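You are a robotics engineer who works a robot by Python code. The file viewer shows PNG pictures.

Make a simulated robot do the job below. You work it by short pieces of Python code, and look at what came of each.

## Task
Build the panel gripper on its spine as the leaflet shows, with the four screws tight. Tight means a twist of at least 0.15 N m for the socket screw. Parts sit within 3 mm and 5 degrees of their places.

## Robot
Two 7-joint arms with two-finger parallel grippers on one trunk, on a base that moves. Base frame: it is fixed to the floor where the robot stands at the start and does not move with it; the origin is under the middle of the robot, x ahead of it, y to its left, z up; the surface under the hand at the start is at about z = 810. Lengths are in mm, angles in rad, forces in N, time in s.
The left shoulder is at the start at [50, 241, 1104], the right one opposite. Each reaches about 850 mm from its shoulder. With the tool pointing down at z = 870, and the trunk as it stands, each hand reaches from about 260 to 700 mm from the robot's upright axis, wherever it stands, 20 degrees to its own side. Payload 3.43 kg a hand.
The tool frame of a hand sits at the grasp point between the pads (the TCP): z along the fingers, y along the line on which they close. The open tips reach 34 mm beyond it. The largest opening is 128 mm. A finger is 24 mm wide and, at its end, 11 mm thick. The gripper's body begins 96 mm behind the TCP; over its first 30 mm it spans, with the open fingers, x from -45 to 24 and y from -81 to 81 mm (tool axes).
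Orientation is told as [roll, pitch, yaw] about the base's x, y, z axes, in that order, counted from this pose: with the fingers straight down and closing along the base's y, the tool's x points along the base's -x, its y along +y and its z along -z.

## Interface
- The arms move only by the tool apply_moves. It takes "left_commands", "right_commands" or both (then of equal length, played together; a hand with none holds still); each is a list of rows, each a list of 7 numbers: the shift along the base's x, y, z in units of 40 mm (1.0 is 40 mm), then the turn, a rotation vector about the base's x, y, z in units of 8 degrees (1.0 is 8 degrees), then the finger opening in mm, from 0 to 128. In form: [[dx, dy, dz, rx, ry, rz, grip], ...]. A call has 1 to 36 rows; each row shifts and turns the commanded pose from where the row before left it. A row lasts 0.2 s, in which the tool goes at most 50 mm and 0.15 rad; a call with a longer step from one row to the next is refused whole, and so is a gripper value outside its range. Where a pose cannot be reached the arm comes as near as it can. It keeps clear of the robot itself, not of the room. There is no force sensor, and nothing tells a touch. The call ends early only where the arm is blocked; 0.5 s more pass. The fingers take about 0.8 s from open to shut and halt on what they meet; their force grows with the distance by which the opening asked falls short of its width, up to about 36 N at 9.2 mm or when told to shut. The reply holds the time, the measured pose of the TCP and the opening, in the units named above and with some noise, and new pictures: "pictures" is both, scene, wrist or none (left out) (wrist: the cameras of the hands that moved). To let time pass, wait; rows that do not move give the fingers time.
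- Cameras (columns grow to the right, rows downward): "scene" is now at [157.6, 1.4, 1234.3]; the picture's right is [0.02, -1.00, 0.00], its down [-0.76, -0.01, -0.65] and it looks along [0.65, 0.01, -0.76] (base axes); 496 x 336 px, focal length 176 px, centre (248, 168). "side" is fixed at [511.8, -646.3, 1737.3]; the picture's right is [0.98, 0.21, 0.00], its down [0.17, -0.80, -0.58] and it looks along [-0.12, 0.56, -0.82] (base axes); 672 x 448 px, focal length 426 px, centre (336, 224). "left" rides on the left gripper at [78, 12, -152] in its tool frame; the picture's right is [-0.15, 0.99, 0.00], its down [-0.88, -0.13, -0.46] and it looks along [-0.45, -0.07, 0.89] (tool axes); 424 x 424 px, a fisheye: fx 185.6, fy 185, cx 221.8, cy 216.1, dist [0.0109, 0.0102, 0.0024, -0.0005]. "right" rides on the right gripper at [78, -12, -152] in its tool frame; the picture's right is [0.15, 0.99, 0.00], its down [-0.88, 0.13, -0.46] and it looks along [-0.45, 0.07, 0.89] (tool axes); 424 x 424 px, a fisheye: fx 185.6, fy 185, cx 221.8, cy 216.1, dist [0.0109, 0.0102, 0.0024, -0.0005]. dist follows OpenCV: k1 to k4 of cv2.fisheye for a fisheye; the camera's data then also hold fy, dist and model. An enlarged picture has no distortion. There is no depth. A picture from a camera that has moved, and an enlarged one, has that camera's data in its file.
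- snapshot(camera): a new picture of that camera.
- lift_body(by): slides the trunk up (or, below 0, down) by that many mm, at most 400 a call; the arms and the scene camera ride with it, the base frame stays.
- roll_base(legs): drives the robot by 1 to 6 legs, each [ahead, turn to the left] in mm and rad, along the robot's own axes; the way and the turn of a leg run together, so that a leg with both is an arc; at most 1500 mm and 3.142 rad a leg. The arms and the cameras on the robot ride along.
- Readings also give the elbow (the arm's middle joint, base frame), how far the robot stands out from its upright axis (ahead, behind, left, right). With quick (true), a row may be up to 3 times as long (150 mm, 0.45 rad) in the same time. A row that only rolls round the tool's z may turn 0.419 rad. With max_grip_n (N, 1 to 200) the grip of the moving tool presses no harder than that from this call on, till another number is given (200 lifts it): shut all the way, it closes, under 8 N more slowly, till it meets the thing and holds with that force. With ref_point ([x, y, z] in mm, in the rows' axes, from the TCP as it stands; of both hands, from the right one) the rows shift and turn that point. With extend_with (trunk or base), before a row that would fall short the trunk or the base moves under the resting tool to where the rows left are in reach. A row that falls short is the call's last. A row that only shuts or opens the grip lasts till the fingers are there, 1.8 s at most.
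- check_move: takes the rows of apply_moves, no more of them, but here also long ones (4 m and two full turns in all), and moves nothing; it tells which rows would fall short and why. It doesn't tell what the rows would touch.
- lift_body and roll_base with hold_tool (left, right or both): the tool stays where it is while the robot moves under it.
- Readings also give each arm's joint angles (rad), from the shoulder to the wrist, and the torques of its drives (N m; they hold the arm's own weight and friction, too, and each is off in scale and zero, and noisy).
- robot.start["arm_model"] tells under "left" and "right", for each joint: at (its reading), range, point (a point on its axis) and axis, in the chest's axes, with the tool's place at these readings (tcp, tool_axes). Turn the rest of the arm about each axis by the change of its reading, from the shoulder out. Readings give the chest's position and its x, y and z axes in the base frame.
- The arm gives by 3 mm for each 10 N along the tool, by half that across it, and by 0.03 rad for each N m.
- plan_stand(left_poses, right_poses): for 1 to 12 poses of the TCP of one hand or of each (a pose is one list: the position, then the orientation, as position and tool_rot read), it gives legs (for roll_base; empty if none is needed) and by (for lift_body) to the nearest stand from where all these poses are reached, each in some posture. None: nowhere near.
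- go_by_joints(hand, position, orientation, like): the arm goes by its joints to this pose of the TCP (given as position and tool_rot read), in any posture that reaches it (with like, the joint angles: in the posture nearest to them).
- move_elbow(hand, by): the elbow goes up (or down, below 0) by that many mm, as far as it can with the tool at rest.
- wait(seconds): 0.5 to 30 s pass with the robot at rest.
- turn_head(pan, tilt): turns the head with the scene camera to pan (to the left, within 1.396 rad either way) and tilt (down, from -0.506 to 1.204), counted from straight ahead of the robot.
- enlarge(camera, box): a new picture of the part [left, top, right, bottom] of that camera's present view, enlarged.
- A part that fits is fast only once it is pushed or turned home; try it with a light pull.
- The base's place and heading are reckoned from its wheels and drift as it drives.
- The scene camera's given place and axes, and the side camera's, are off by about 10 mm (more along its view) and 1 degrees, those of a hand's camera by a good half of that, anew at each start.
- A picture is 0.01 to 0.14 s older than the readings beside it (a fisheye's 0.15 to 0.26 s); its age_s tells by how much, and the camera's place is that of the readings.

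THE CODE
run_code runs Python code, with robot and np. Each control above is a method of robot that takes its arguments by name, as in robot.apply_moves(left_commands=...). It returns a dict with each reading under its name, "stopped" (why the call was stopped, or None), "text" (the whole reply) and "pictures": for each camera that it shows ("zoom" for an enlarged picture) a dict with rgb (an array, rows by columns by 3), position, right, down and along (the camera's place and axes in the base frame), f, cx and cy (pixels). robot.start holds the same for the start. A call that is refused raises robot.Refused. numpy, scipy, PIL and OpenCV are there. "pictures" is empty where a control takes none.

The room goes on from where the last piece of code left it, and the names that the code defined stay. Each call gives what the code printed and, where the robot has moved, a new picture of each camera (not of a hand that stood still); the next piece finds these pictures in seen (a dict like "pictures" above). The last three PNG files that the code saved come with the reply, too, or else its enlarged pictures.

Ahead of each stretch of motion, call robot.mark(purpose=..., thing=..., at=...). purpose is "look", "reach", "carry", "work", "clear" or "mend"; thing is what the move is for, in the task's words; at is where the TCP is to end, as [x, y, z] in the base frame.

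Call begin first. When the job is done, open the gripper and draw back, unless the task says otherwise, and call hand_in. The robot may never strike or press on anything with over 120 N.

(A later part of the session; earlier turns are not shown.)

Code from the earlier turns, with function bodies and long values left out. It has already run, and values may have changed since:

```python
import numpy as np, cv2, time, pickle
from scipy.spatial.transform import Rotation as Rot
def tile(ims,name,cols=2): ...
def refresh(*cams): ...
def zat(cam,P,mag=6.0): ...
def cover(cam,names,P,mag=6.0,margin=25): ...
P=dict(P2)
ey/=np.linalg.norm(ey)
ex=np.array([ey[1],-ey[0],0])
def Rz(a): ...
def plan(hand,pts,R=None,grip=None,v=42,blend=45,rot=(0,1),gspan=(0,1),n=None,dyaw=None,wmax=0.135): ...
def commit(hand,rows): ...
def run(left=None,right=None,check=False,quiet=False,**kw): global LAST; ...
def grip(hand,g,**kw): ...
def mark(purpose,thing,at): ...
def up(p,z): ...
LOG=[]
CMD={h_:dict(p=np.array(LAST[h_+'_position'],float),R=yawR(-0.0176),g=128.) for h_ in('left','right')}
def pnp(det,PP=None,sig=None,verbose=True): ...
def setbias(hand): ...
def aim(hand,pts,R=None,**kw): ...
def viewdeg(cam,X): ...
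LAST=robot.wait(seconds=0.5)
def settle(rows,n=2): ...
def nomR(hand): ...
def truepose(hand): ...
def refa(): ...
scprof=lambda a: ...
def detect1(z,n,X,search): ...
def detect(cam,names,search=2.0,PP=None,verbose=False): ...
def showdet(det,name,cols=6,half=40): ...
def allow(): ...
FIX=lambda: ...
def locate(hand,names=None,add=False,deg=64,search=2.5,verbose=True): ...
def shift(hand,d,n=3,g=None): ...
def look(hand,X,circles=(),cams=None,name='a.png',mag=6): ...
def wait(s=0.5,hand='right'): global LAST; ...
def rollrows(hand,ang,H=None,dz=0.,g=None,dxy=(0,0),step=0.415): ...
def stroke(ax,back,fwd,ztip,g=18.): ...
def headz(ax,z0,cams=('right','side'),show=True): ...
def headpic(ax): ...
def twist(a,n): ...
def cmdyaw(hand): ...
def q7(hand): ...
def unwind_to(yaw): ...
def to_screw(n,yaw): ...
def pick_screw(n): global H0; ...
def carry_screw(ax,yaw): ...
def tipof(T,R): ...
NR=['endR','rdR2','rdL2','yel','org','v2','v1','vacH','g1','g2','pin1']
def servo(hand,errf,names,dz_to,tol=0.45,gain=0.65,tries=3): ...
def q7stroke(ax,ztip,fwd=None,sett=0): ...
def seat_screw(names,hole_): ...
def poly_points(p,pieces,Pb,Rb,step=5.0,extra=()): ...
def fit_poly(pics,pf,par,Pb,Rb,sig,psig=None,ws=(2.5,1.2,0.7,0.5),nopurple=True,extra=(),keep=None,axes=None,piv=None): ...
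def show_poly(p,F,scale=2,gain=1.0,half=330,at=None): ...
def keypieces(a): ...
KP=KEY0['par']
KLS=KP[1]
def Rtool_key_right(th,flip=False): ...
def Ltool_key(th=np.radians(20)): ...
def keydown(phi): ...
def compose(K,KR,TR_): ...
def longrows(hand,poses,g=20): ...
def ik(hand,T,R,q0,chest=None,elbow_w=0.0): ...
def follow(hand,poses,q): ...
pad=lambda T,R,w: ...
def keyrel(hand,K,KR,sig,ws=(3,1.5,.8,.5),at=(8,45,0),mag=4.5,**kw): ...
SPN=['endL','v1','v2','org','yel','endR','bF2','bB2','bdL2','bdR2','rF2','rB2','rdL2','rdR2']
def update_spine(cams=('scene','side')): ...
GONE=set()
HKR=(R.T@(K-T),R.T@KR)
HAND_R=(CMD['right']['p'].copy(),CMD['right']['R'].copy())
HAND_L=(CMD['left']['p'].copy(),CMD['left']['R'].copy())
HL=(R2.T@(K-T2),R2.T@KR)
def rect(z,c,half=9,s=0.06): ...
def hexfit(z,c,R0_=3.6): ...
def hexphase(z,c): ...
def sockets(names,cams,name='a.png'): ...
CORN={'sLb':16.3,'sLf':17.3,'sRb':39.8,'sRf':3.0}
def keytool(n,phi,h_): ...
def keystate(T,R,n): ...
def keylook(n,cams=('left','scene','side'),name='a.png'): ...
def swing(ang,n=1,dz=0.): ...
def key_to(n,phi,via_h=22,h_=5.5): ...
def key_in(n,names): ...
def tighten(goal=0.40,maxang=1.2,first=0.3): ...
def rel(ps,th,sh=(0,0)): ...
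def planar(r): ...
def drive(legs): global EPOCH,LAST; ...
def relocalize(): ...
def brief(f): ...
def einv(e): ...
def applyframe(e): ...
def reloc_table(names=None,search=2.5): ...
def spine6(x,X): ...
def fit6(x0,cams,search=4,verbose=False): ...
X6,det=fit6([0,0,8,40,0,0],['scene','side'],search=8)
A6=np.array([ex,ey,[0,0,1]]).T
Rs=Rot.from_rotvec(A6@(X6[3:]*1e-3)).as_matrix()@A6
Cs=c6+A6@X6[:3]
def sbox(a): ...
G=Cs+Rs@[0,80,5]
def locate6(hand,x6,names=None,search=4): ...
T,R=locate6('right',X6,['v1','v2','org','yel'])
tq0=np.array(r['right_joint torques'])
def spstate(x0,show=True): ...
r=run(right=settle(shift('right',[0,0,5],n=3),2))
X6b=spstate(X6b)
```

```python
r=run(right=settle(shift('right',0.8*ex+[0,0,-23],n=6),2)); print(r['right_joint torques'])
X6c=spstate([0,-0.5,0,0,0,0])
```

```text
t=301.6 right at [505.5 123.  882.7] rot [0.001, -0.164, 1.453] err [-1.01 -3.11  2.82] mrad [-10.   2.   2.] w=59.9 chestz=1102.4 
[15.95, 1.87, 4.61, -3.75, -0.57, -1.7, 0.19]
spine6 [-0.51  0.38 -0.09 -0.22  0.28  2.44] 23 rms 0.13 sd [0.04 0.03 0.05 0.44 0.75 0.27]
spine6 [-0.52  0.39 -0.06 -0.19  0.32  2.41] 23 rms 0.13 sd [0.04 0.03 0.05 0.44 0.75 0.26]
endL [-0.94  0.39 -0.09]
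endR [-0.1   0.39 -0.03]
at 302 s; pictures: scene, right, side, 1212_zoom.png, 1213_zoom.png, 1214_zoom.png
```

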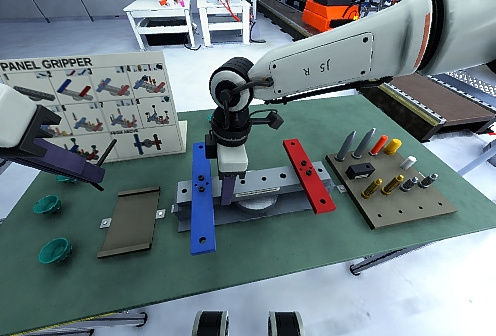

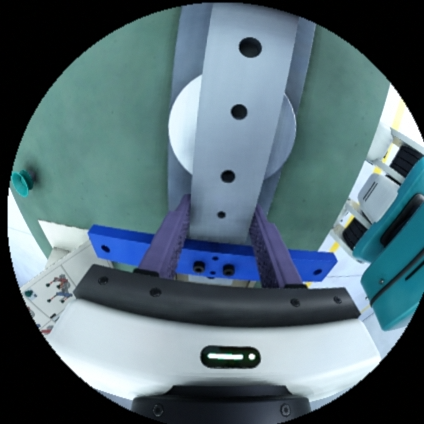

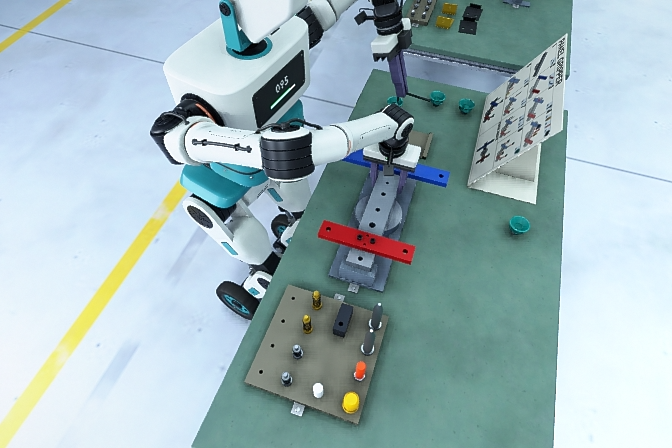

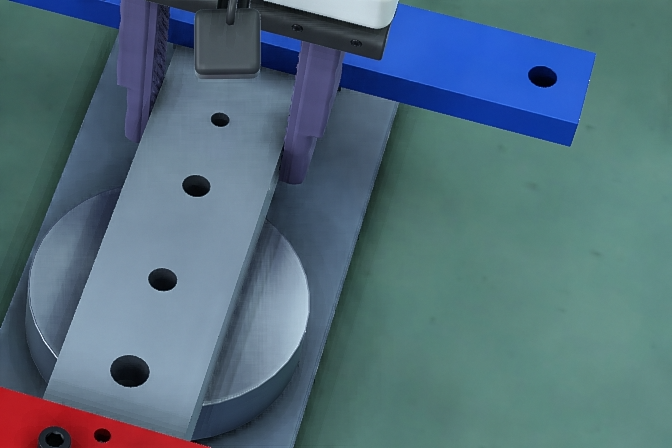

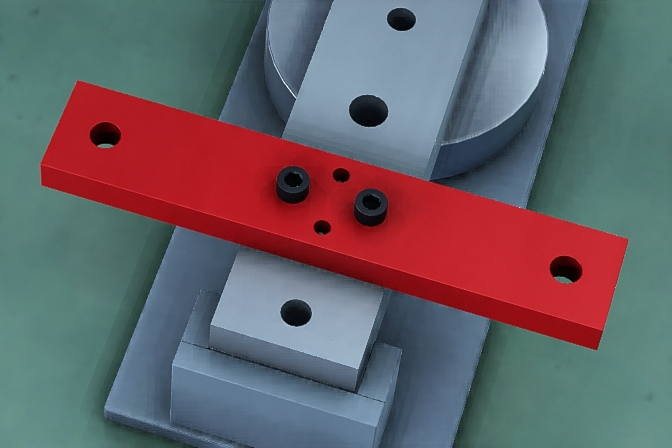

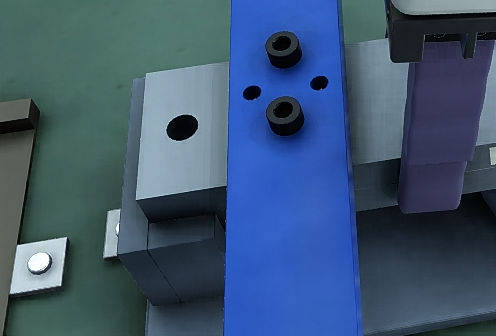

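```python
for f in [keyrel,keylook,keydown,compose,sockets,servo,locate,cover,look,shift,settle,hexphase,drive]: brief(f)
print(KP,KLS,HL)
```

```text
()7 ('z', 'F') ('T', 'R') btu4 return_va

keylook ('n', 'cams', 'name') (('left', 'scene', 'side'), 'a.png')
 refresh cams get_iter c swap bli0 swap get_iter for_iter =>('c', 'c'); left compare_o pop_jump_ jump_back c list_appe jump_back end_for swap =>c; call_func truepose left ()1 unpack_se =>('T', 'R'); dict ('T', 'R') HL 0 [] @ + R HL 1 [] @ keypieces KP ()1 ('P', 'R', 'pieces') call_kw =>F; up P n [] ZH 3 + ()2 =>X; tile cams get_iter c swap bli0 swap get_iter for_iter =>c; show_poly zat ('c', 'X') 6 ()3 F 4 1.7 300 X ('half', 'at') call_kw list_appe jump_back end_for swap =>c; name 3 ()3 return_co swap swap =>c; reraise swap swap =>c; reraise

keydown ('phi',) None
 np array bli0 (0, 0, -1.0) list_exte ()1 =>x; np array np cos phi ()1 np sin phi ()1 0 bli3 ()1 =>y; np array ('x', 'y') np cross ('x', 'y') ()2 bli3 ()1 T return_va

compose ('K', 'KR', 'TR_') None
 ('K', 'KR') TR_ 0 [] @ + ('KR', 'TR_') 1 [] @ btu2 return_va

sockets ('names', 'cams', 'name') ('a.png',)
 bli0 =>ims; bma0 =>out; names get_iter extended_ for_iter =>n; cams get_iter extended_ for_iter =>cam; up P n [] ZH ()2 =>X; zat ('cam', 'X') 6 ()3 =>z; dict z ()1 =>zz; np clip z rgb [] 1.8 * 0 255 ()3 astype np uint8 ()1 zz rgb =>None; fit_rev zz bli1 scprof bli0 X xy (1,) (1.2, 0.6, 0.45) False ('free', 'tops', 'ws', 'nopurple') call_kw =>('F', 'F'); P [] =>c; hexphase ('z', 'c') ()2 unpack_se =>('a', 'amp'); =>('v', 'c'); ('a', 'amp') btu3 ('out', 'n') cam btu2 =>None; print ('n', 'cam') c P n [] - None 2 binary_sl corner round a 1 ()2 amp round amp 3 ()2 ()7 rect ('z', 'c') 6 0.04 ('half', 's') call_kw =>I; np clip 255 I np percentile I mean -1 ()1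 80 ()2 / 0.6 * 0.6 ** * 0 255 ()3 astype np uint8 ()1 =>I; Image fromarray I ()1 =>im; ImageDraw Draw im ()1 =>d; range 6 ()1 get_iter for_iter =>k; np radians a 60 k * + ()1 =>t; 150 np array np cos t ()1 np sin t ()1 unary_neg bli2 ()1 3.9 * 0.04 / + =>u; d ellipse u 0 [] 2 - u 1 [] 2 - u 0 [] 2 + u 1 [] 2 + bli4 (255, 0, 255) ('fill',) call_kw jump_back end_for d text (3, 3) n   + cam + (255, 255, 0) ('fill',) call_kw ims append im ()1 extended_ jump_back end_for extended_ jump_back end_for tile ('ims', 'name') len cams ()1 2 * ()3 out return_va

servo ('hand', 'errf', 'names', 'dz_to', 'tol', 'gain', 'tries') (0.45, 0.65, 3)
 range tries ()1 get_iter for_iter =>k; truepose hand ()1 unpack_se =>('T', 'R'); errf ('T', 'R') ()2 =>e; k 0 compare_o pop_jump_ np hypot e None 2 binary_sl call_func tol compare_o pop_jump_ jump_forw np r_ gain unary_neg e None 2 binary_sl * k 0 compare_o pop_jump_ min ('dz_to', 'e') 2 [] - -0.3 ()2 jump_forw max min 0.5 e 2 [] - -0.2 ()2 -0.8 ()2 btu2 [] =>d; run () bma0 hand settle shift ('hand', 'd') abs d 2 [] ()1 3 compare_o pop_jump_ 2 jump_forw 1 ('n',) call_kw 2 ()2 bma1 dict_merg quiet True bma1 dict_merg call_func locate ('hand', 'names') False ('verbose',) call_kw unpack_se =>('T', 'R'); print moved d -> err errf ('T', 'R') ()2 ()4 jump_back end_for errf truepose hand ()1 call_func return_va

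locate ('hand', 'names', 'add', 'deg', 'search', 'verbose') (None, False, 64, 2.5, True)
 refresh hand ()1 names pop_jump_ FIX ()0 jump_forw names =>names; detect hand near ('hand', 'names') deg ('deg',) call_kw search ('search',) call_kw unpack_se =>('det', 'cv'); pnp ('det', 'verbose') ('verbose',) call_kw add to_bool pop_jump_ addobs det ()1 truepose hand ()1 unpack_se =>('T', 'R'); CMD hand [] =>('c', 'T'); c p [] - ('R', 'c') R [] T @ btu2 BIAS hand =>None; BL append hand LAST time_s [] c p [] copy ()0 T Rot from_matrix BIAS hand [] 1 [] ()1 as_rotvec ()0 1000 * np array LAST hand _joint angles + [] ()1 btu6 ()1 verbose to_bool pop_jump_ print true T np degrees Rot from_matrix R R0 @ ()1 as_euler xyz ()1 ()1 bias BIAS hand [] 0 [] BL -1 [] 4 [] round 1 ()1 ()6 ('T', 'R') btu2 return_va

cover ('cam', 'names', 'P', 'mag', 'margin') (6.0, 25)
 bli0 =>out; list names ()1 =>left; SIZE cam [] unpack_se =>('W', 'H'); left to_bool extended_ pop_jump_ left get_iter n swap bma0 swap get_iter for_iter =>('n', 'n'); proj FULL cam [] ('P', 'n') [] ()2 map_add jump_back end_for swap =>n; =>uv; left get_iter n swap bli0 swap get_iter for_iter =>n; 5 uv n [] 0 [] swap copy compare_o pop_jump_ W 5 - compare_o pop_jump_ jump_back jump_forw jump_back 5 uv n [] 1 [] swap copy compare_o pop_jump_ H 5 - compare_o pop_jump_ jump_back jump_forw jump_back n list_appe jump_back end_for =>left; =>n; left to_bool pop_jump_ out return_va left sort cam uv btu2 <code> make_func set_funct ('key',) call_kw left 0 [] bli1 =>grp; left 1 None binary_sl get_iter for_iter =>n; np array ('grp', 'n') bli1 + get_iter m swap bli0 swap get_iter for_iter =>m; uv m [] list_appe jump_back end_for swap =>m; ()1 =>('a', 'a'); max 0 ()1 a min 0 ()1 - =>e; e 0 [] ('W', 'mag') / 0.72 * compare_o pop_jump_ jump_back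 e 1 [] ('H', 'mag') / 0.72 * compare_o pop_jump_ jump_back grp append n ()1 jump_back end_for np array grp get_iter m swap bli0 swap get_iter for_iter =>m; uv m [] list_appe jump_back end_for swap =>m; ()1 =>('a', 'a'); max 0 ()1 a min 0 ()1 + 2 / =>('u', 'W'); mag / 2 / =>('w', 'H'); mag / 2 / =>hh; np clip ('u', 'w') hh bli2 ('W', 'w') - H hh - bli2 ()3 =>u; out append zoom cam u 0 [] w - u 1 [] hh - u 0 [] w + u 1 [] hh + bli4 ()2 grp btu2 ()1 left get_iter n swap bli0 swap get_iter for_iter =>('n', 'n'); grp contains_ pop_jump_ jump_back n list_appe jump_back end_for =>left; =>n; left to_bool pop_jump_ extended_ jump_back out return_va swap swap =>n; reraise swap swap =>n; reraise swap swap =>m; reraise swap swap =>m; reraise swap swap =>n; reraise
   cam side compare_o pop_jump_ uv n [] 0 [] return_va uv n [] 1 [] return_va

look ('hand', 'X', 'circles', 'cams', 'name', 'mag') ((), None, 'a.png', 6)
 bli0 =>ims; cams copy to_bool pop_jump_ hand scene btu2 get_iter for_iter =>c; zat ('c', 'X') mag ()3 =>z; draw ('z', 'circles') 2 ('circles', 'scale') call_kw =>im; np clip proj ('z', 'X') ()2 2 * 330 im width 330 - im height 330 - bli2 ()3 =>('u', 'ims'); append im crop int u 0 [] 330 - ()1 int u 1 [] 330 - ()1 int u 0 [] 330 + ()1 int u 1 [] 330 + ()1 bli4 ()1 ()1 jump_back end_for tile ('ims', 'name') 3 ()3 return_co

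shift ('hand', 'd', 'n', 'g') (3, None)
 np diff profile n ()1 ()1 =>('u', 'u'); get_iter k swap bli0 swap get_iter for_iter =>k; bli0 map float np array d ()1 k * 40 / ()2 list_exte 0 list_appe 0 list_appe 0 list_appe g pop_jump_ CMD hand [] g [] jump_forw g list_appe list_appe jump_back end_for swap =>k; return_va swap swap =>k; reraise

settle ('rows', 'n') (2,)
 list rows ()1 0 0 0 0 0 0 rows -1 [] 6 [] bli7 bli1 n * + return_va

hexphase ('z', 'c') None
 np radians np arange 0 360 1.0 ()3 ()1 =>th; bli0 =>out; 0 =>prof_; ((3.15, -0.35), (3.25, -0.3), (3.35, -0.2)) get_iter for_iter unpack_se =>('r_', 'dz'); prof_ sample z proj ('z', 'c') np stack r_ np cos th ()1 * r_ np sin th ()1 * dz 0 th * + bli3 -1 ()2 + None [] ()2 ()2 mean -1 ()1 0 [] + =>prof_; jump_back end_for np log prof_ 3 / 6 + ()1 =>L; ndi uniform_filter1d L 60 wrap ('mode',) call_kw =>('base', 'L'); base - =>v; v np exp 6j th * ()1 * mean ()0 =>h6; np degrees np angle h6 unary_neg ()1 ()1 6 / 60 % =>ang; ang abs h6 ()1 v btu3 return_va

drive ('legs',) None
 planar LAST ()1 unpack_se =>('c0', 'a0'); CMD get_iter h_ swap bma0 swap get_iter for_iter =>('h_', 'h_'); toolpose LAST h_ ()2 map_add jump_back end_for =>before; =>h_; robot roll_base legs ('legs',) call_kw =>('r', 'r'); =>LAST; planar r ()1 unpack_se =>('c1', 'a1'); np zeros 3 ()1 EP EPOCH =>None; EPOCH 1 += =>EPOCH; CMD items ()0 get_iter for_iter unpack_se =>('h_', 'c'); c1 Rz ('a1', 'a0') - ()1 c p [] c0 - @ + c p =>None; Rz ('a1', 'a0') - ()1 c R [] @ c R =>None; report ('r', 'h_') ()2 jump_back end_for print r robot x, y, heading [] r chest position [] np degrees a1 ()1 r stopped [] ()4 return_co swap swap =>h_; reraise

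[91.56 32.51  9.7   3.39] 32.50948744953116 (array([ 8.73,  0.02, 20.62]), array([[ 0.34, -0.94,  0.  ],
       [ 0.01, -0.  , -1.  ],
       [ 0.94,  0.34,  0.01]]))
at 302 s; pictures: none, as the robot has not moved
```

```python
update_spine()
def refit_key(names,cams=('left','scene','side'),ws=(3.5,2,1.0,0.6,0.5),deg=70):
    T,R=locate('left',names,deg=deg)
    K=T+R@HL[0]; KR=R@HL[1]; refresh(*[c for c in cams if c!='left'])
    pics=[]
    for c in cams:
        pics.append(zat(c,K+KR@[15,35,0],4 if c!='side' else 6))
    F=fit_poly(pics,keypieces,KP,K,KR,[3,0.3,3,0.005,0.1,0.02],ws=ws,axes=R)
    H=(R.T@(F['P']-T),R.T@F['R'])
    print('n',F['n'],F['N'],F['rms'],'sd',F['sd'][:6]*[1,1,1,1e3,1e3,1e3])
    print('origin',H[0],'was',HL[0],'tip',H[0]+H[1][:,0]*KLS,'was',HL[0]+HL[1][:,0]*KLS,'turn',Rot.from_matrix(H[1]@HL[1].T).as_rotvec()*1000)
    tile([show_poly(p,F,2,1.5,320) for p in pics],'a.png',3)
    return H
H=refit_key(['cup1','cup2','cup3','endL','bF2','bB2','bdL2','bdR2'])
```

```text
spine shift [-0.49  0.45  2.58] 23 rms 0.14
pnp ('left', 301.6) 8 [ 0.43 -0.24  0.23 -1.43 -1.13 -0.2 ] sd [0.15 0.19 0.1 ] rms px 0.11
true [ 490.98  338.94 1027.59] [ -0.45 -19.59 -18.  ] bias [ 0.98 -1.06 -2.41] [ 1.2  3.3 -2.9]
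n [65, 79, 69] [82, 81, 71] [0.4, 0.19, 0.25] sd [0.12 0.1  0.15 5.43 2.78 1.36]
origin [ 9.79  0.17 22.99] was [ 8.73  0.02 20.62] tip [19.09 -0.17 54.14] was [19.81  0.25 51.19] turn [ 17.49 -57.3   -3.43]
at 302 s; pictures: a.png
```

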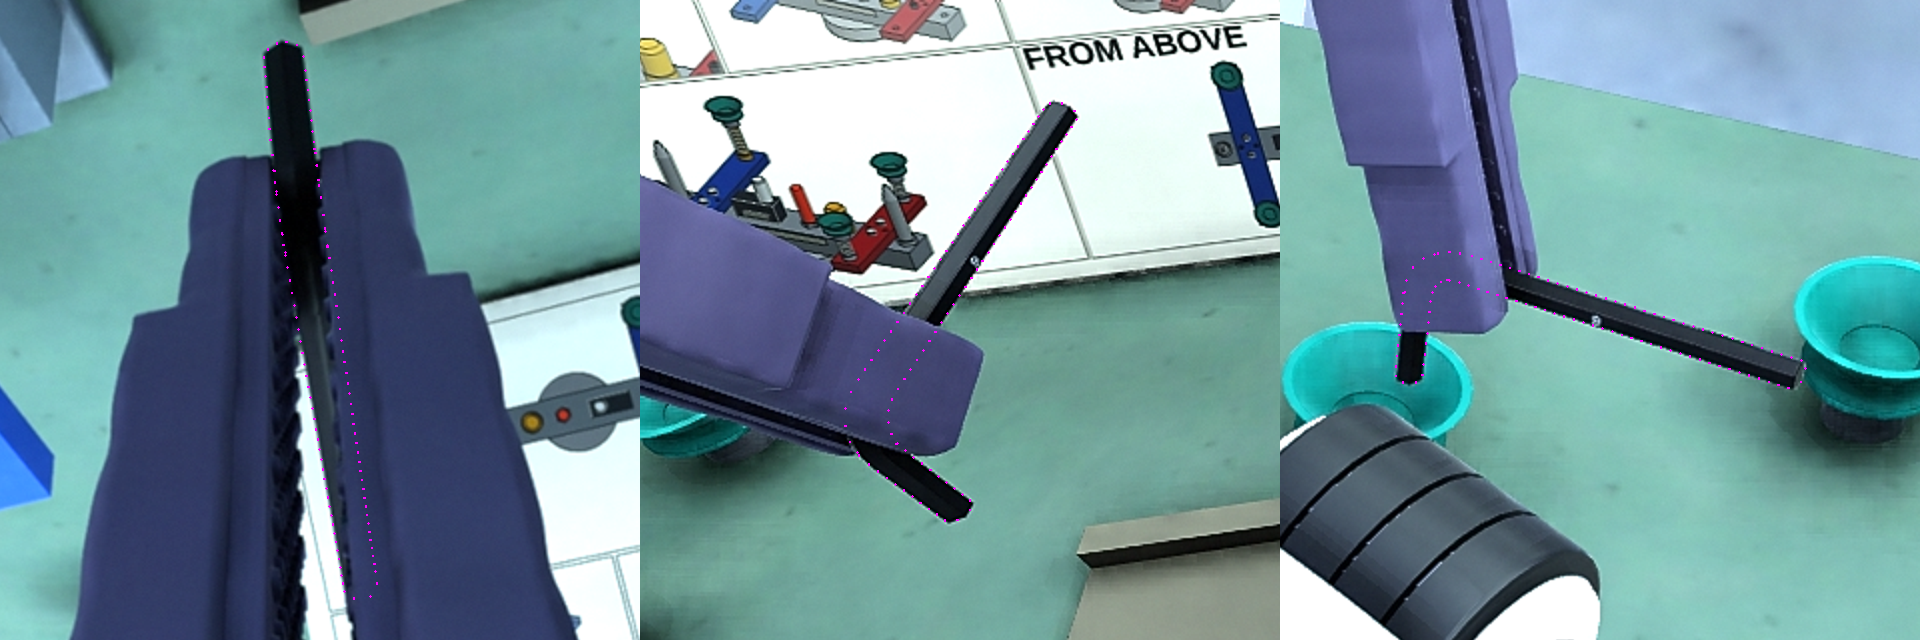

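```python
HL_OLD=HL; 
Rn=H[1].copy(); 
HL=(H[0].copy(),Rn)
refresh('scene','side')
S=sockets(['sRb','sRf'],['scene','side']); print(CORN)
```

```text
sRb scene [ 0.07 -0.08] corner 38.8 amp 0.176
sRb side [-0.02 -0.19] corner 43.3 amp 0.14
sRf scene [ 0.08 -0.06] corner 2.5 amp 0.23
sRf side [-0.01 -0.2 ] corner 3.0 amp 0.152
{'sLb': np.float64(16.40964541513532), 'sLf': np.float64(17.40964541513532), 'sRb': np.float64(39.909645415135316), 'sRf': np.float64(3.1096454151353177)}
at 302 s; pictures: a.png
```

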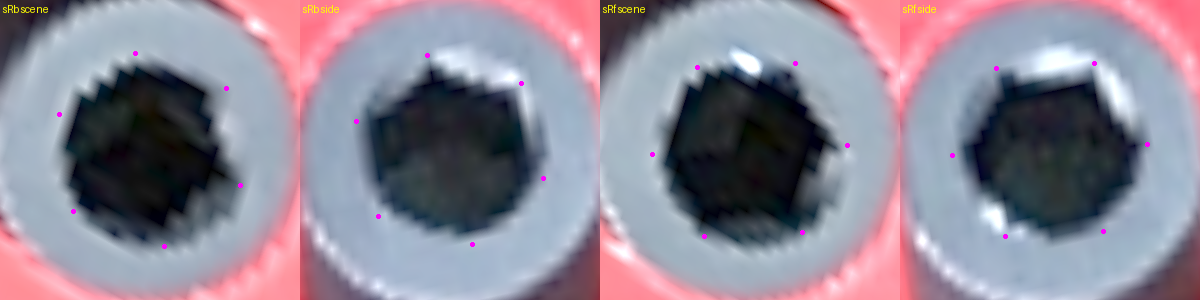

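```python
PARK_R=(np.array([378.64,-337.36,1090.]),np.array(Rz(-0.2925)@HAND_R[1]) if False else None)
print(HAND_L,HAND_R,HKR)
print(LOG[-8][0],LOG[-8][1],LOG[-8][3])
Rp=Rot.from_rotvec([0,0,0]).as_matrix()
yw=np.arctan2(0.69,0.73)
print(np.degrees(planar(LAST)[1]), np.degrees(np.arctan2(HAND_R[1][1,2],HAND_R[1][0,2])),np.degrees(yw))
```

```text
(array([ 559.54,  104.52, 1064.5 ]), array([[-0.47,  0.87,  0.16],
       [ 0.82,  0.5 , -0.3 ],
       [-0.34, -0.  , -0.94]])) (array([ 569.23,   30.97, 1040.  ]), array([[ 0.87,  0.  ,  0.5 ],
       [-0.5 ,  0.  ,  0.87],
       [ 0.  , -1.  ,  0.  ]])) (array([-48.96,   0.53,  63.08]), array([[ 0.  ,  0.87, -0.5 ],
       [ 1.  , -0.  , -0.  ],
       [-0.  , -0.5 , -0.87]]))
left 288.5 [473.38  59.31 998.12]
-17.793564384223394 60.000000000000036 43.386461067118816
at 302 s; pictures: none, as the robot has not moved
```

```python
DTH=np.radians(-16.7); RPK=Rz(DTH)@HAND_R[1]; PPK=np.array([378.6,-337.4,1090.])
c=CMD['right']; sv=dict(c)
mark('clear','spine',PPK)
r0=[[0,0,0,0,0,0,78.]]; commit('right',r0)
rr=plan('right',[c['p']-c['R'][:,2]*95,[440,-130,1070],PPK],R=RPK,grip=22,v=44,rot=(0.2,1),gspan=(0.25,1)); c.update(sv)
Tt,Rt=keytool('sRb',-20,9)
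rl=aim('left',[up(Tt,1030)+[0,20,0],Tt],R=Rt,v=42,blend=50,rot=(0,0.7))
print(len(rr),len(rl))
grip('right',78)
rl=[[0,0,0,0,0,0,0.]]*7+rl
print(robot.check_move(left_commands=settle(rl,3),right_commands=settle(rr,len(rl)+3-len(rr)))['text'])
```

```text
19 14
t=302.4 right at [507.4 123.2 879.3] rot [0.008, -0.173, 1.442] err [ 0.89 -2.91 -0.58] mrad [-1.  8. -7.] w=78.1 chestz=1103.0 
every row is in reach
at 302 s; pictures: scene, right, side
```

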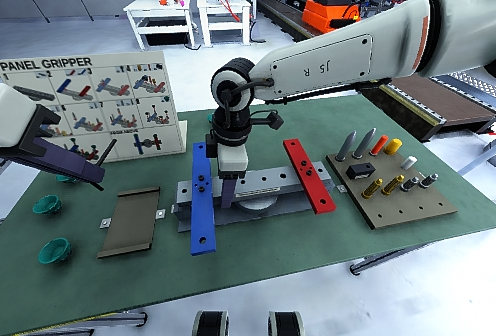

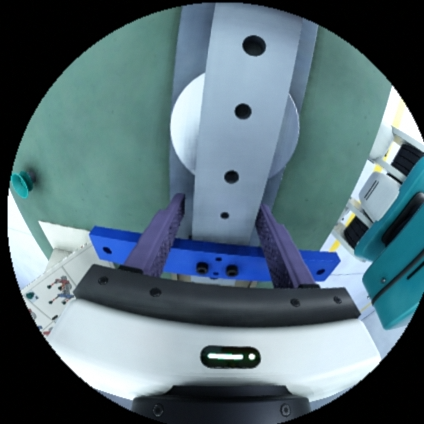

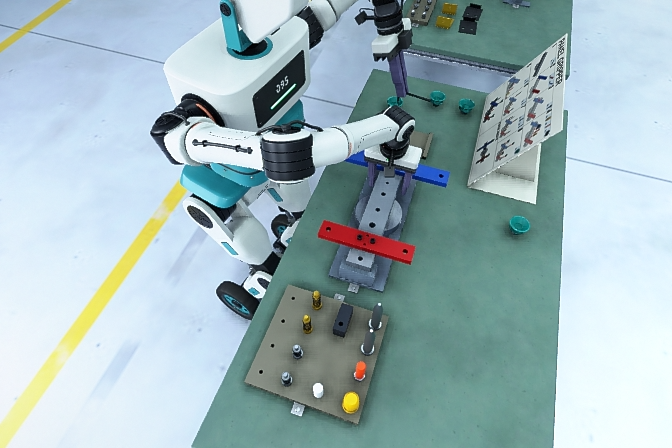

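```python
mark('carry','hex key',keytool('sRb',-20,-4)[0])
r=run(left=settle(rl,3),right=rr)
print(r['left_joint angles'],r['left_joint torques'],r['right_joint angles'])
update_spine(('scene',))
print(NR)
H=refit_key(NR,ws=(2,1.0,0.6,0.5))
S=sockets(['sRb','sRf'],['left'],'b.png')
print(keystate(*truepose('left'),'sRb'))
```

```text
t=307.3 left at [498.3 -85.1 967.2] rot [0.012, -0.29, -0.349] err [ 0.4  -1.7  -0.75] mrad [ 2.  3. -3.] w=5.1 chestz=1104.3 
t=307.3 right at [ 379.9 -340.2 1092.5] rot [-1.567, -0.003, 2.329] err [ 1.3 -2.8  2.5] mrad [-0.  5.  2.] w=22.0 chestz=1104.3 
[1.951, -0.236, -1.745, 1.169, 1.73, -1.428, 1.349] [14.29, 4.87, 4.61, -3.11, -0.33, -0.09, 0.21] [2.281, 1.71, -2.213, 1.492, -0.117, 1.258, 0.063]
spine shift [ 0.03  0.05 -0.05] 14 rms 0.12
['endR', 'rdR2', 'rdL2', 'yel', 'org', 'v2', 'v1', 'vacH', 'g1', 'g2', 'pin1']
pnp ('left', 307.3) 11 [ 0.45  0.84  0.7   1.55 -0.08 -1.2 ] sd [0.09 0.05 0.06] rms px 0.12
true [498.44 -83.91 967.63] [  0.71 -16.46 -20.03] bias [ 0.55 -0.5  -0.33] [ 3.4  5.7 -3.3]
n [61, 34, 75] [72, 36, 77] [0.31, 0.19, 0.47] sd [0.35 0.07 0.28 3.24 5.1  1.26]
origin [ 9.94  0.2  23.17] was [ 9.79  0.17 22.99] tip [19.24 -0.13 54.32] was [19.09 -0.17 54.14] turn [ 0.09 -0.19  0.94]
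sRb left [ 0.05 -0.05] corner 41.9 amp 0.089
sRf left [0.06 0.02] corner 2.7 amp 0.157
(array([-0.59,  0.65, 11.09]), np.float64(-20.028219847391757), array([-0.14,  0.13]))
at 307 s; pictures: scene, right, left, side, a.png, b.png
```

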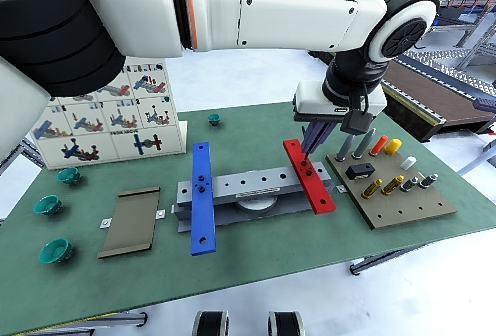

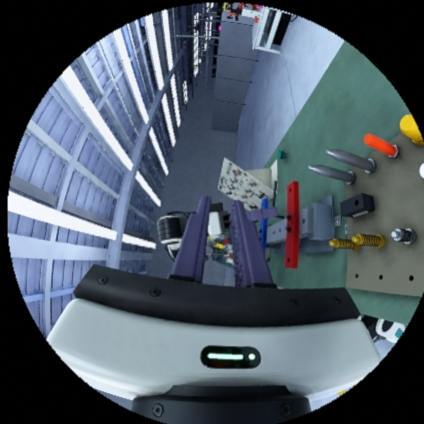

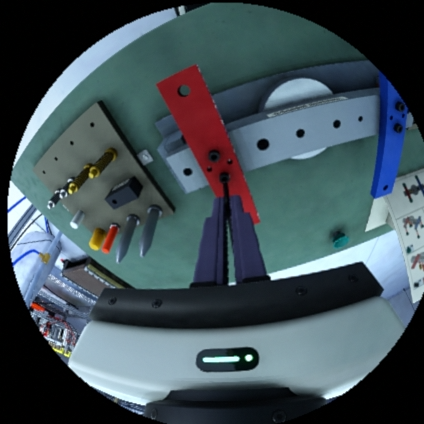

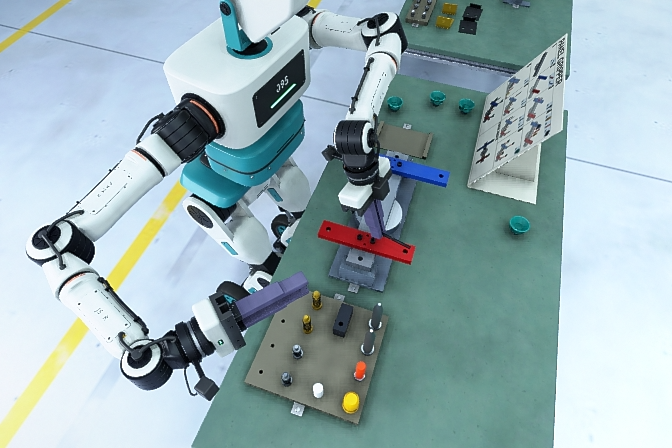

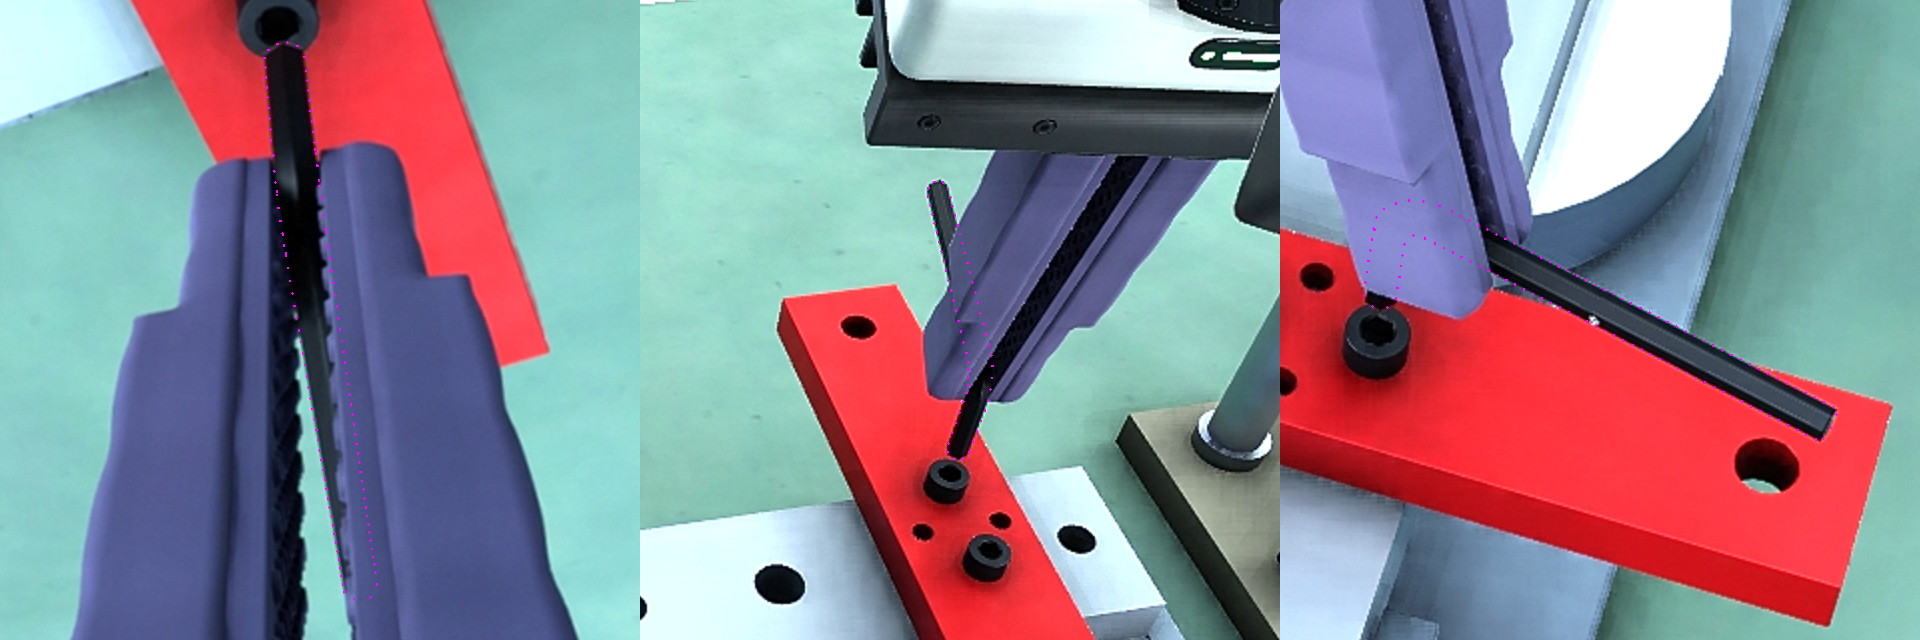

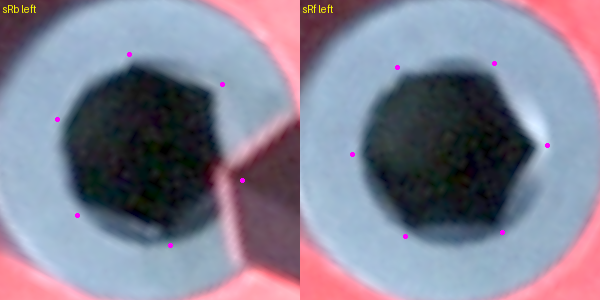

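```python
HL=((H[0]+HL[0])/2,H[1])
NRS=['endR','rdR2','rdL2','yel','org','v2','v1','rF2','g1','g2','vacH']
st=key_in('sRb',NRS)
```

```text
moved [ 0.5  -0.55 -9.98] -> err [0.31 0.49 0.22]
moved [-0.25 -0.4  -0.2 ] -> err [ 0.23 -0.27  0.51]
(array([ 0.23, -0.27,  0.51]), np.float64(-20.037182022301646), array([-0.27,  0.21]))
t=310.1 left at [499.6 -84.3 952.1] rot [0.01, -0.29, -0.349] err [ 1.57 -0.09 -0.36] mrad [ 0.  4. -3.] w=5.1 chestz=1103.9 
[12.94, 4.96, 4.28, -3.49, -0.22, -0.54, 0.14]
pnp ('left', 310.1) 11 [ 0.66  0.61 -0.29 -0.89  1.72 -1.66] sd [0.11 0.05 0.07] rms px 0.19
true [499.07 -84.32 952.74] [  0.54 -16.46 -20.  ] bias [ 1.05 -0.11  0.28] [ 0.9  6.6 -3.6]
(array([-0.04,  0.12, -3.91]), np.float64(-20.093614280520256), array([-0.18, -0.01]))
at 310 s; pictures: scene, left, side, a.png
```

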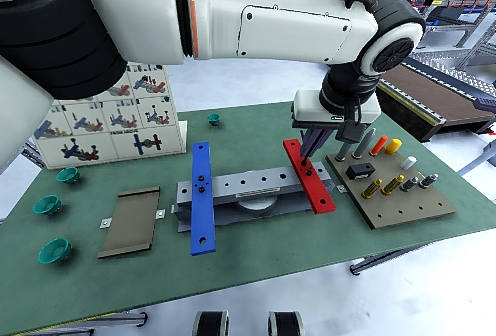

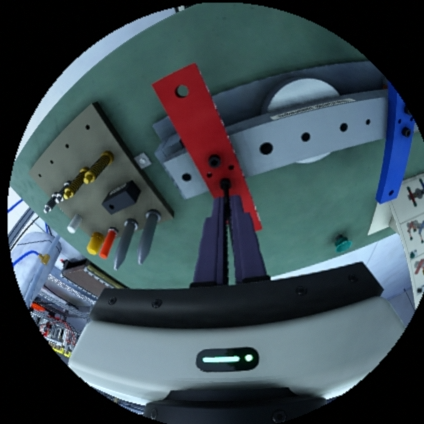

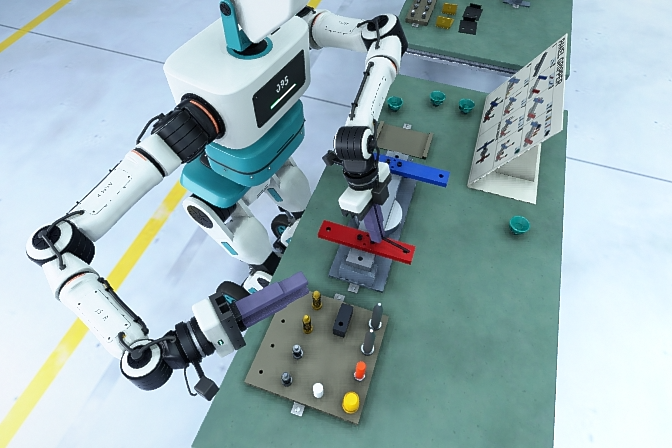

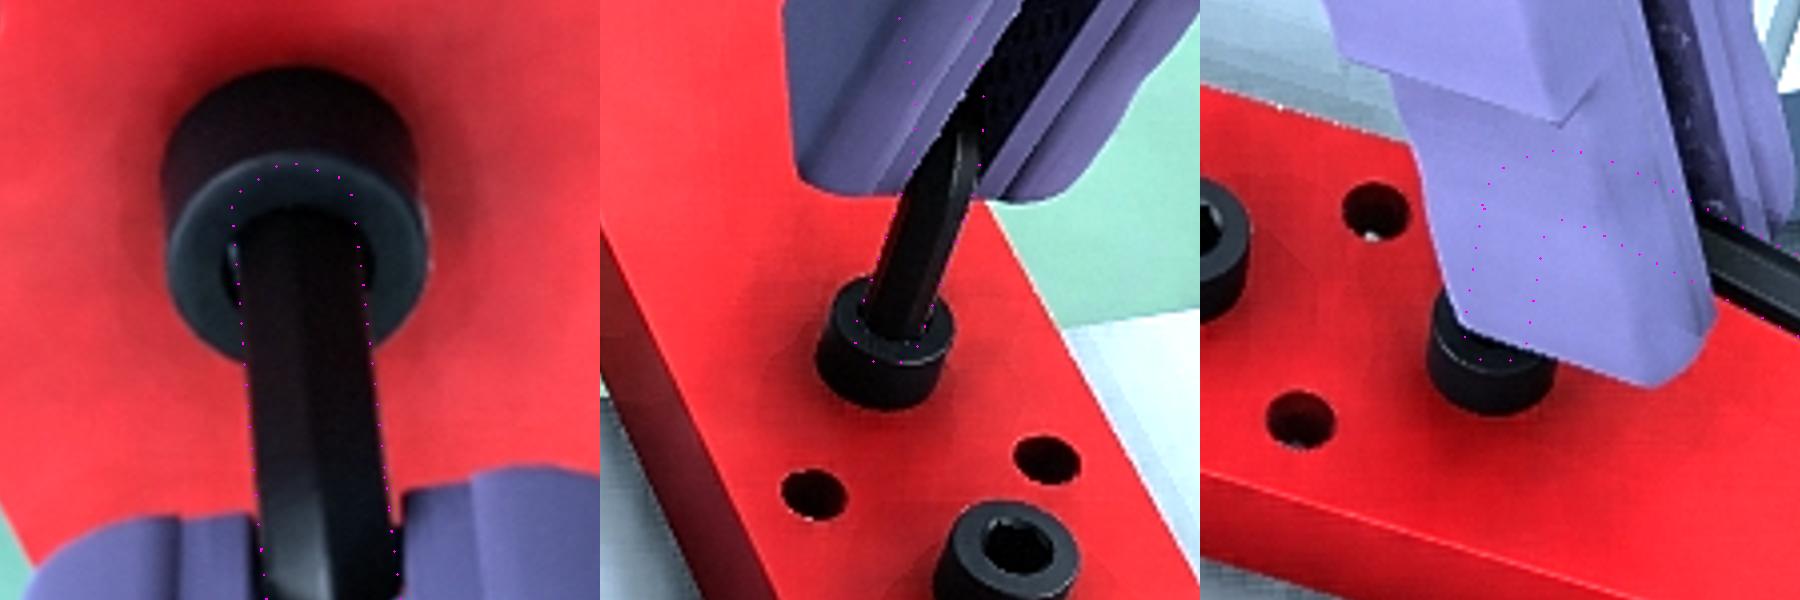

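```python
mark('work','far screw of the red bar',keytool('sRb',-43,-4)[0])
base7=0.17
tot,tau=tighten(goal=0.35)
T,R=locate('left',NRS); print(keystate(T,R,'sRb')); keylook('sRb')
```

```text
17.2 deg  twist  0.55 N m  lag   12 mrad  w 5.4  err [ 0.47 -0.16 -0.16] tq [0.0, -0.34, -0.35]
pnp ('left', 311.1) 11 [-0.45  1.6   0.18 -1.36  4.78  5.97] sd [0.1  0.05 0.07] rms px 0.19
true [498.57 -84.68 952.62] [ -0.01 -16.82 -35.74] bias [1.03 0.17 0.16] [-8.4  6.5 18.9]
(array([-0.09, -0.18, -4.05]), np.float64(-35.99145376028875), array([-0.19, -0.6 ]))
at 311 s; pictures: scene, left, side, a.png
```

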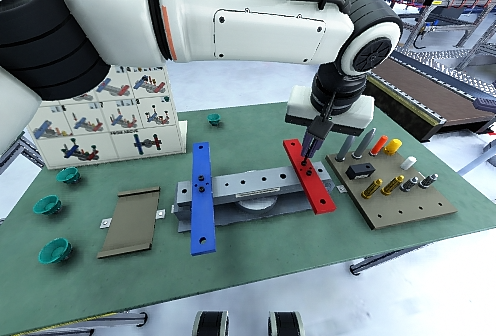

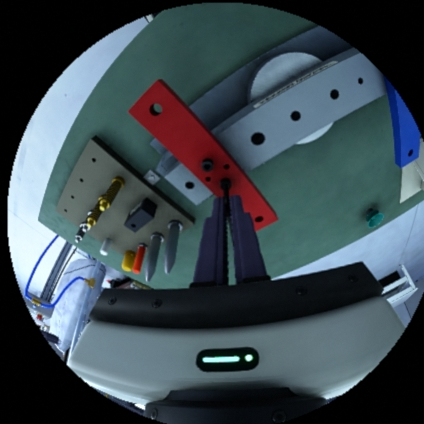

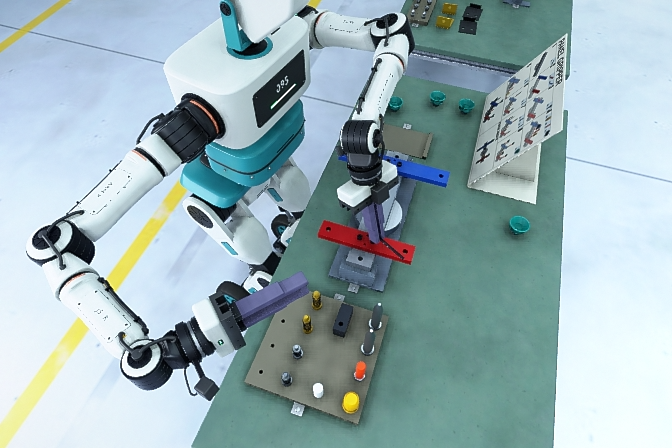

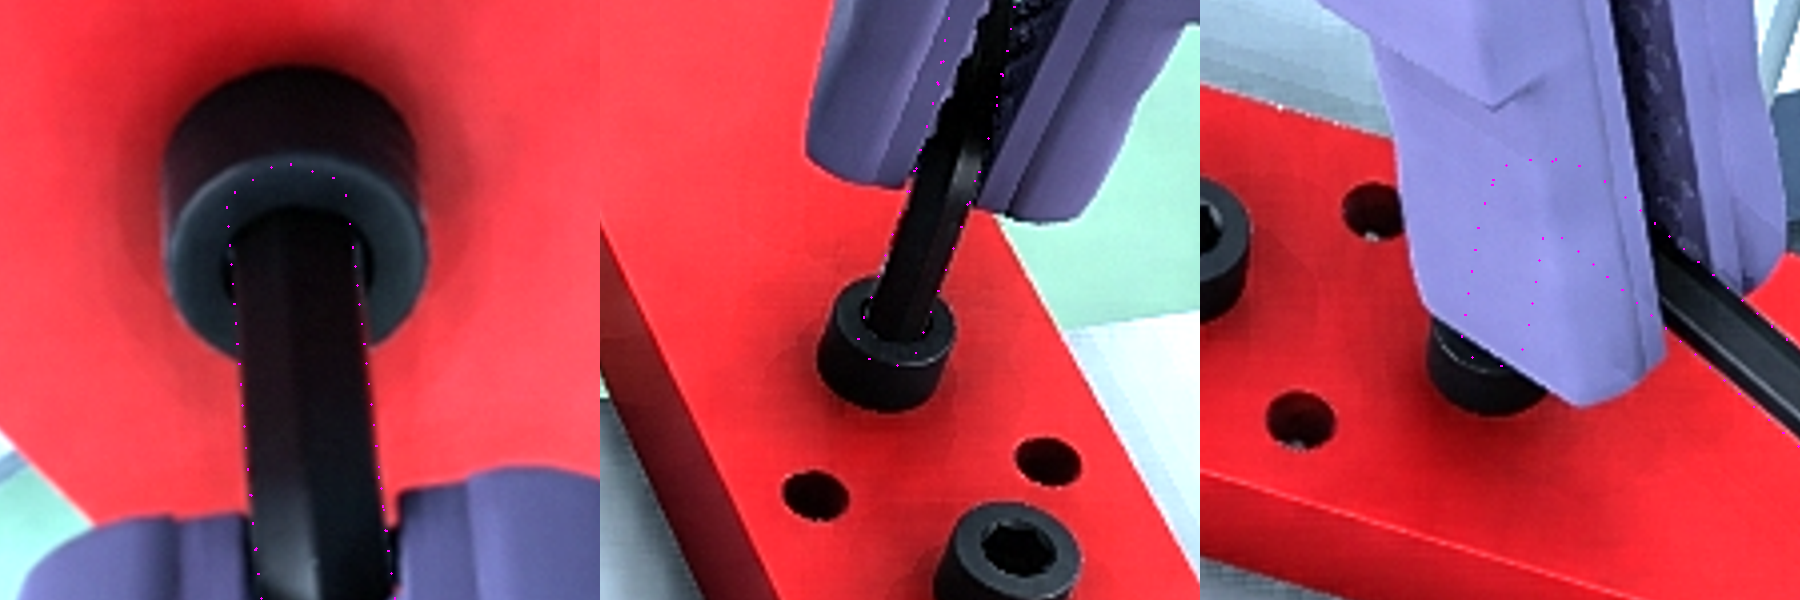

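```python
def key_out(n,names,ease=0.075):
    mark('clear','hex key',truepose('left')[0]+[0,0,8])
    r=run(left=settle(swing(-ease,1),1)); print('tq',r['left_joint torques'])
    tau=(base7-r['left_joint torques'][6])/0.94
    if abs(tau)>0.1: print('twist left',tau); return None
    r=run(left=settle(shift('left',[0,0,7.5],n=2),2)); print('tq',r['left_joint torques'])
    T,R=locate('left',names); st=keystate(T,R,n); print(st); keylook(n); return st
st=key_out('sRb',NRS)
```

```text
t=311.8 left at [498.2 -85.2 952.3] rot [0.009, -0.291, -0.573] err [ 0.53 -0.5  -0.16] mrad [-0.  3. -3.] w=5.4 chestz=1103.8 
tq [13.53, 4.06, 4.84, -3.1, -0.02, -0.72, 0.09]
t=312.6 left at [497.5 -85.  959.5] rot [0.008, -0.287, -0.573] err [-0.17 -0.3  -0.46] mrad [ 1.  7. -3.] w=5.4 chestz=1103.9 
tq [13.96, 3.2, 5.28, -3.0, -0.32, 0.05, 0.2]
pnp ('left', 312.6) 11 [ 0.24  0.67  0.62 -0.8   2.72 -0.42] sd [0.12 0.06 0.08] rms px 0.17
true [498.87 -84.99 960.1 ] [  0.48 -16.31 -32.83] bias [ 1.2  -0.29  0.14] [ 2.9  9.  -2.8]
(array([-0.03,  0.05,  3.46]), np.float64(-32.94016801772374), array([-0.33,  0.06]))
at 313 s; pictures: scene, left, side, a.png
```

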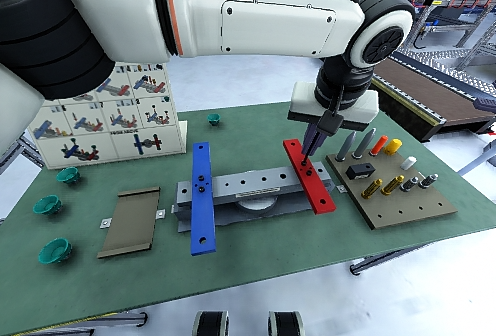

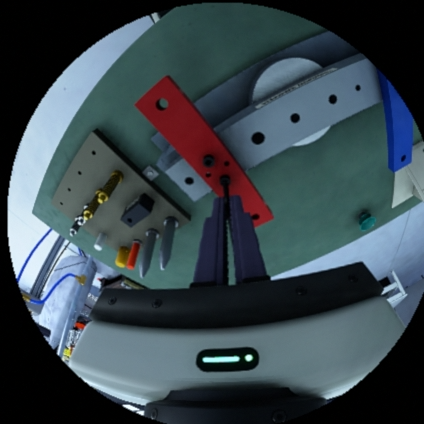

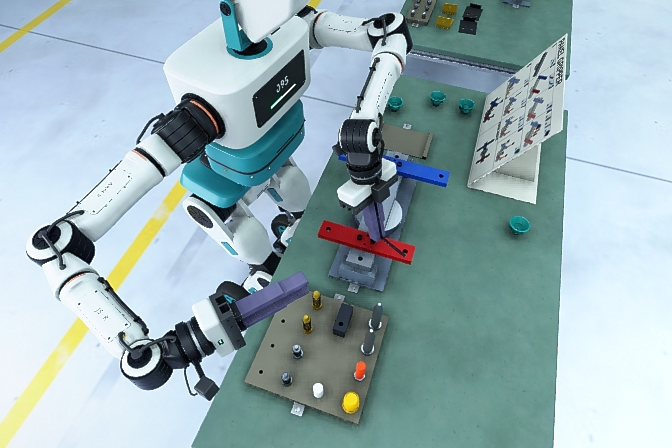

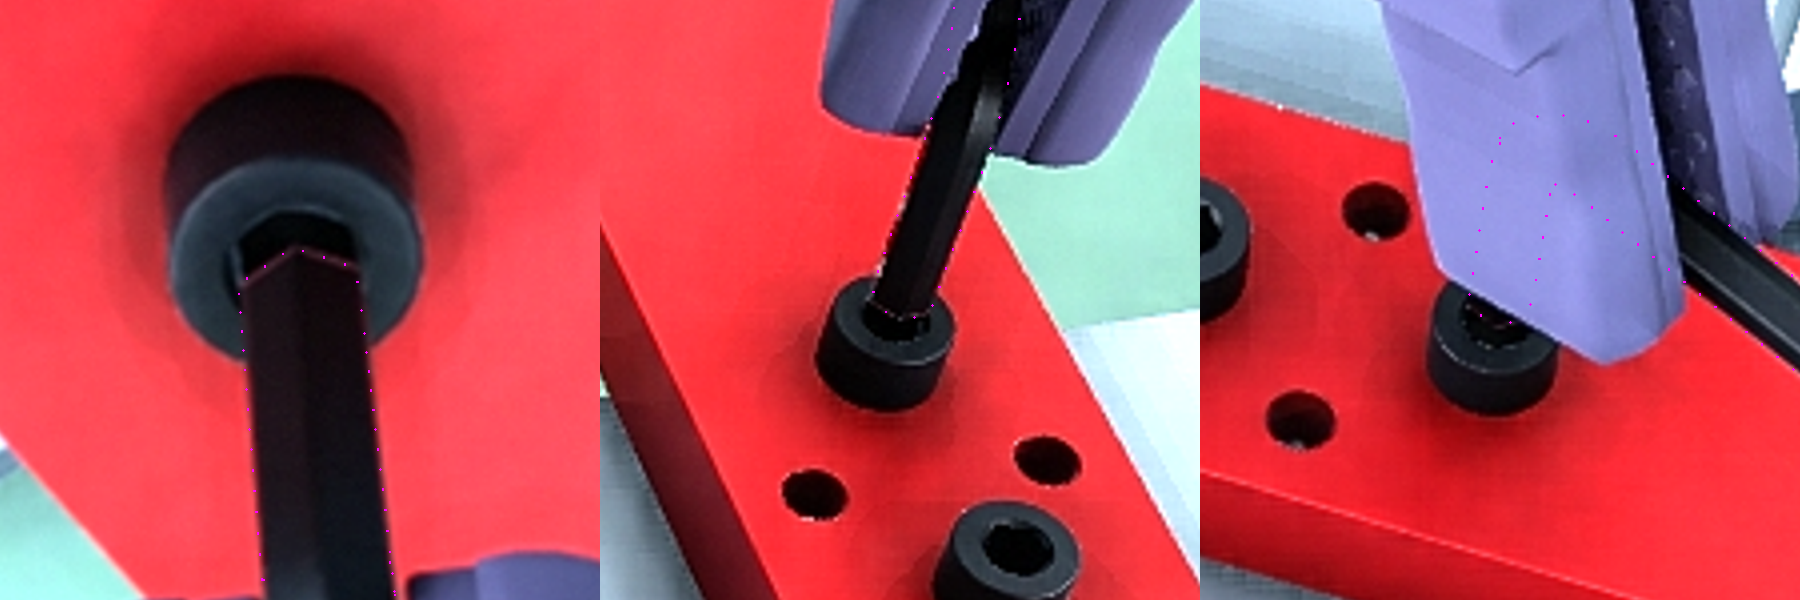

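```python
Tt,Rt=keytool('sRf',-57,5.5)
mark('carry','hex key',keytool('sRf',-57,-4)[0])
T,R=truepose('left')
rows=aim('left',[(T+Tt)/2+[0,0,7],Tt],R=Rt,v=20,blend=12)
print(len(rows))
r=run(left=settle(rows,3),check=True); print(r['left_joint torques'])
update_spine(('scene',))
T,R=locate('left',NRS); print(keystate(T,R,'sRf'))
S=sockets(['sRb'],['left','scene'],'b.png'); keylook('sRf')
```

```text
5
t=314.3 left at [465.4 -82.2 962.3] rot [0.015, -0.299, -0.999] err [ 0.76 -0.55  0.29] mrad [-2.  1. -7.] w=5.4 chestz=1103.7 
[13.71, 3.31, 5.79, -2.83, -0.3, 0.09, 0.23]
spine shift [ 0.06 -0.   -0.06] 13 rms 0.13
pnp ('left', 314.3) 9 [-0.57 -0.29 -0.33 -0.47  0.85  0.68] sd [0.12 0.05 0.06] rms px 0.2
true [465.85 -82.12 961.57] [  0.89 -16.98 -57.17] bias [ 1.2  -0.47 -0.44] [ 0.2  1.7 -5.6]
(array([ 0.38, -0.33,  4.9 ]), np.float64(-57.16460125606041), array([ 0.42, -0.16]))
sRb left [ 0.06 -0.09] corner 30.9 amp 0.157
sRb scene [ 0.1  -0.15] corner 31.1 amp 0.169
at 314 s; pictures: scene, left, side, b.png, a.png
```

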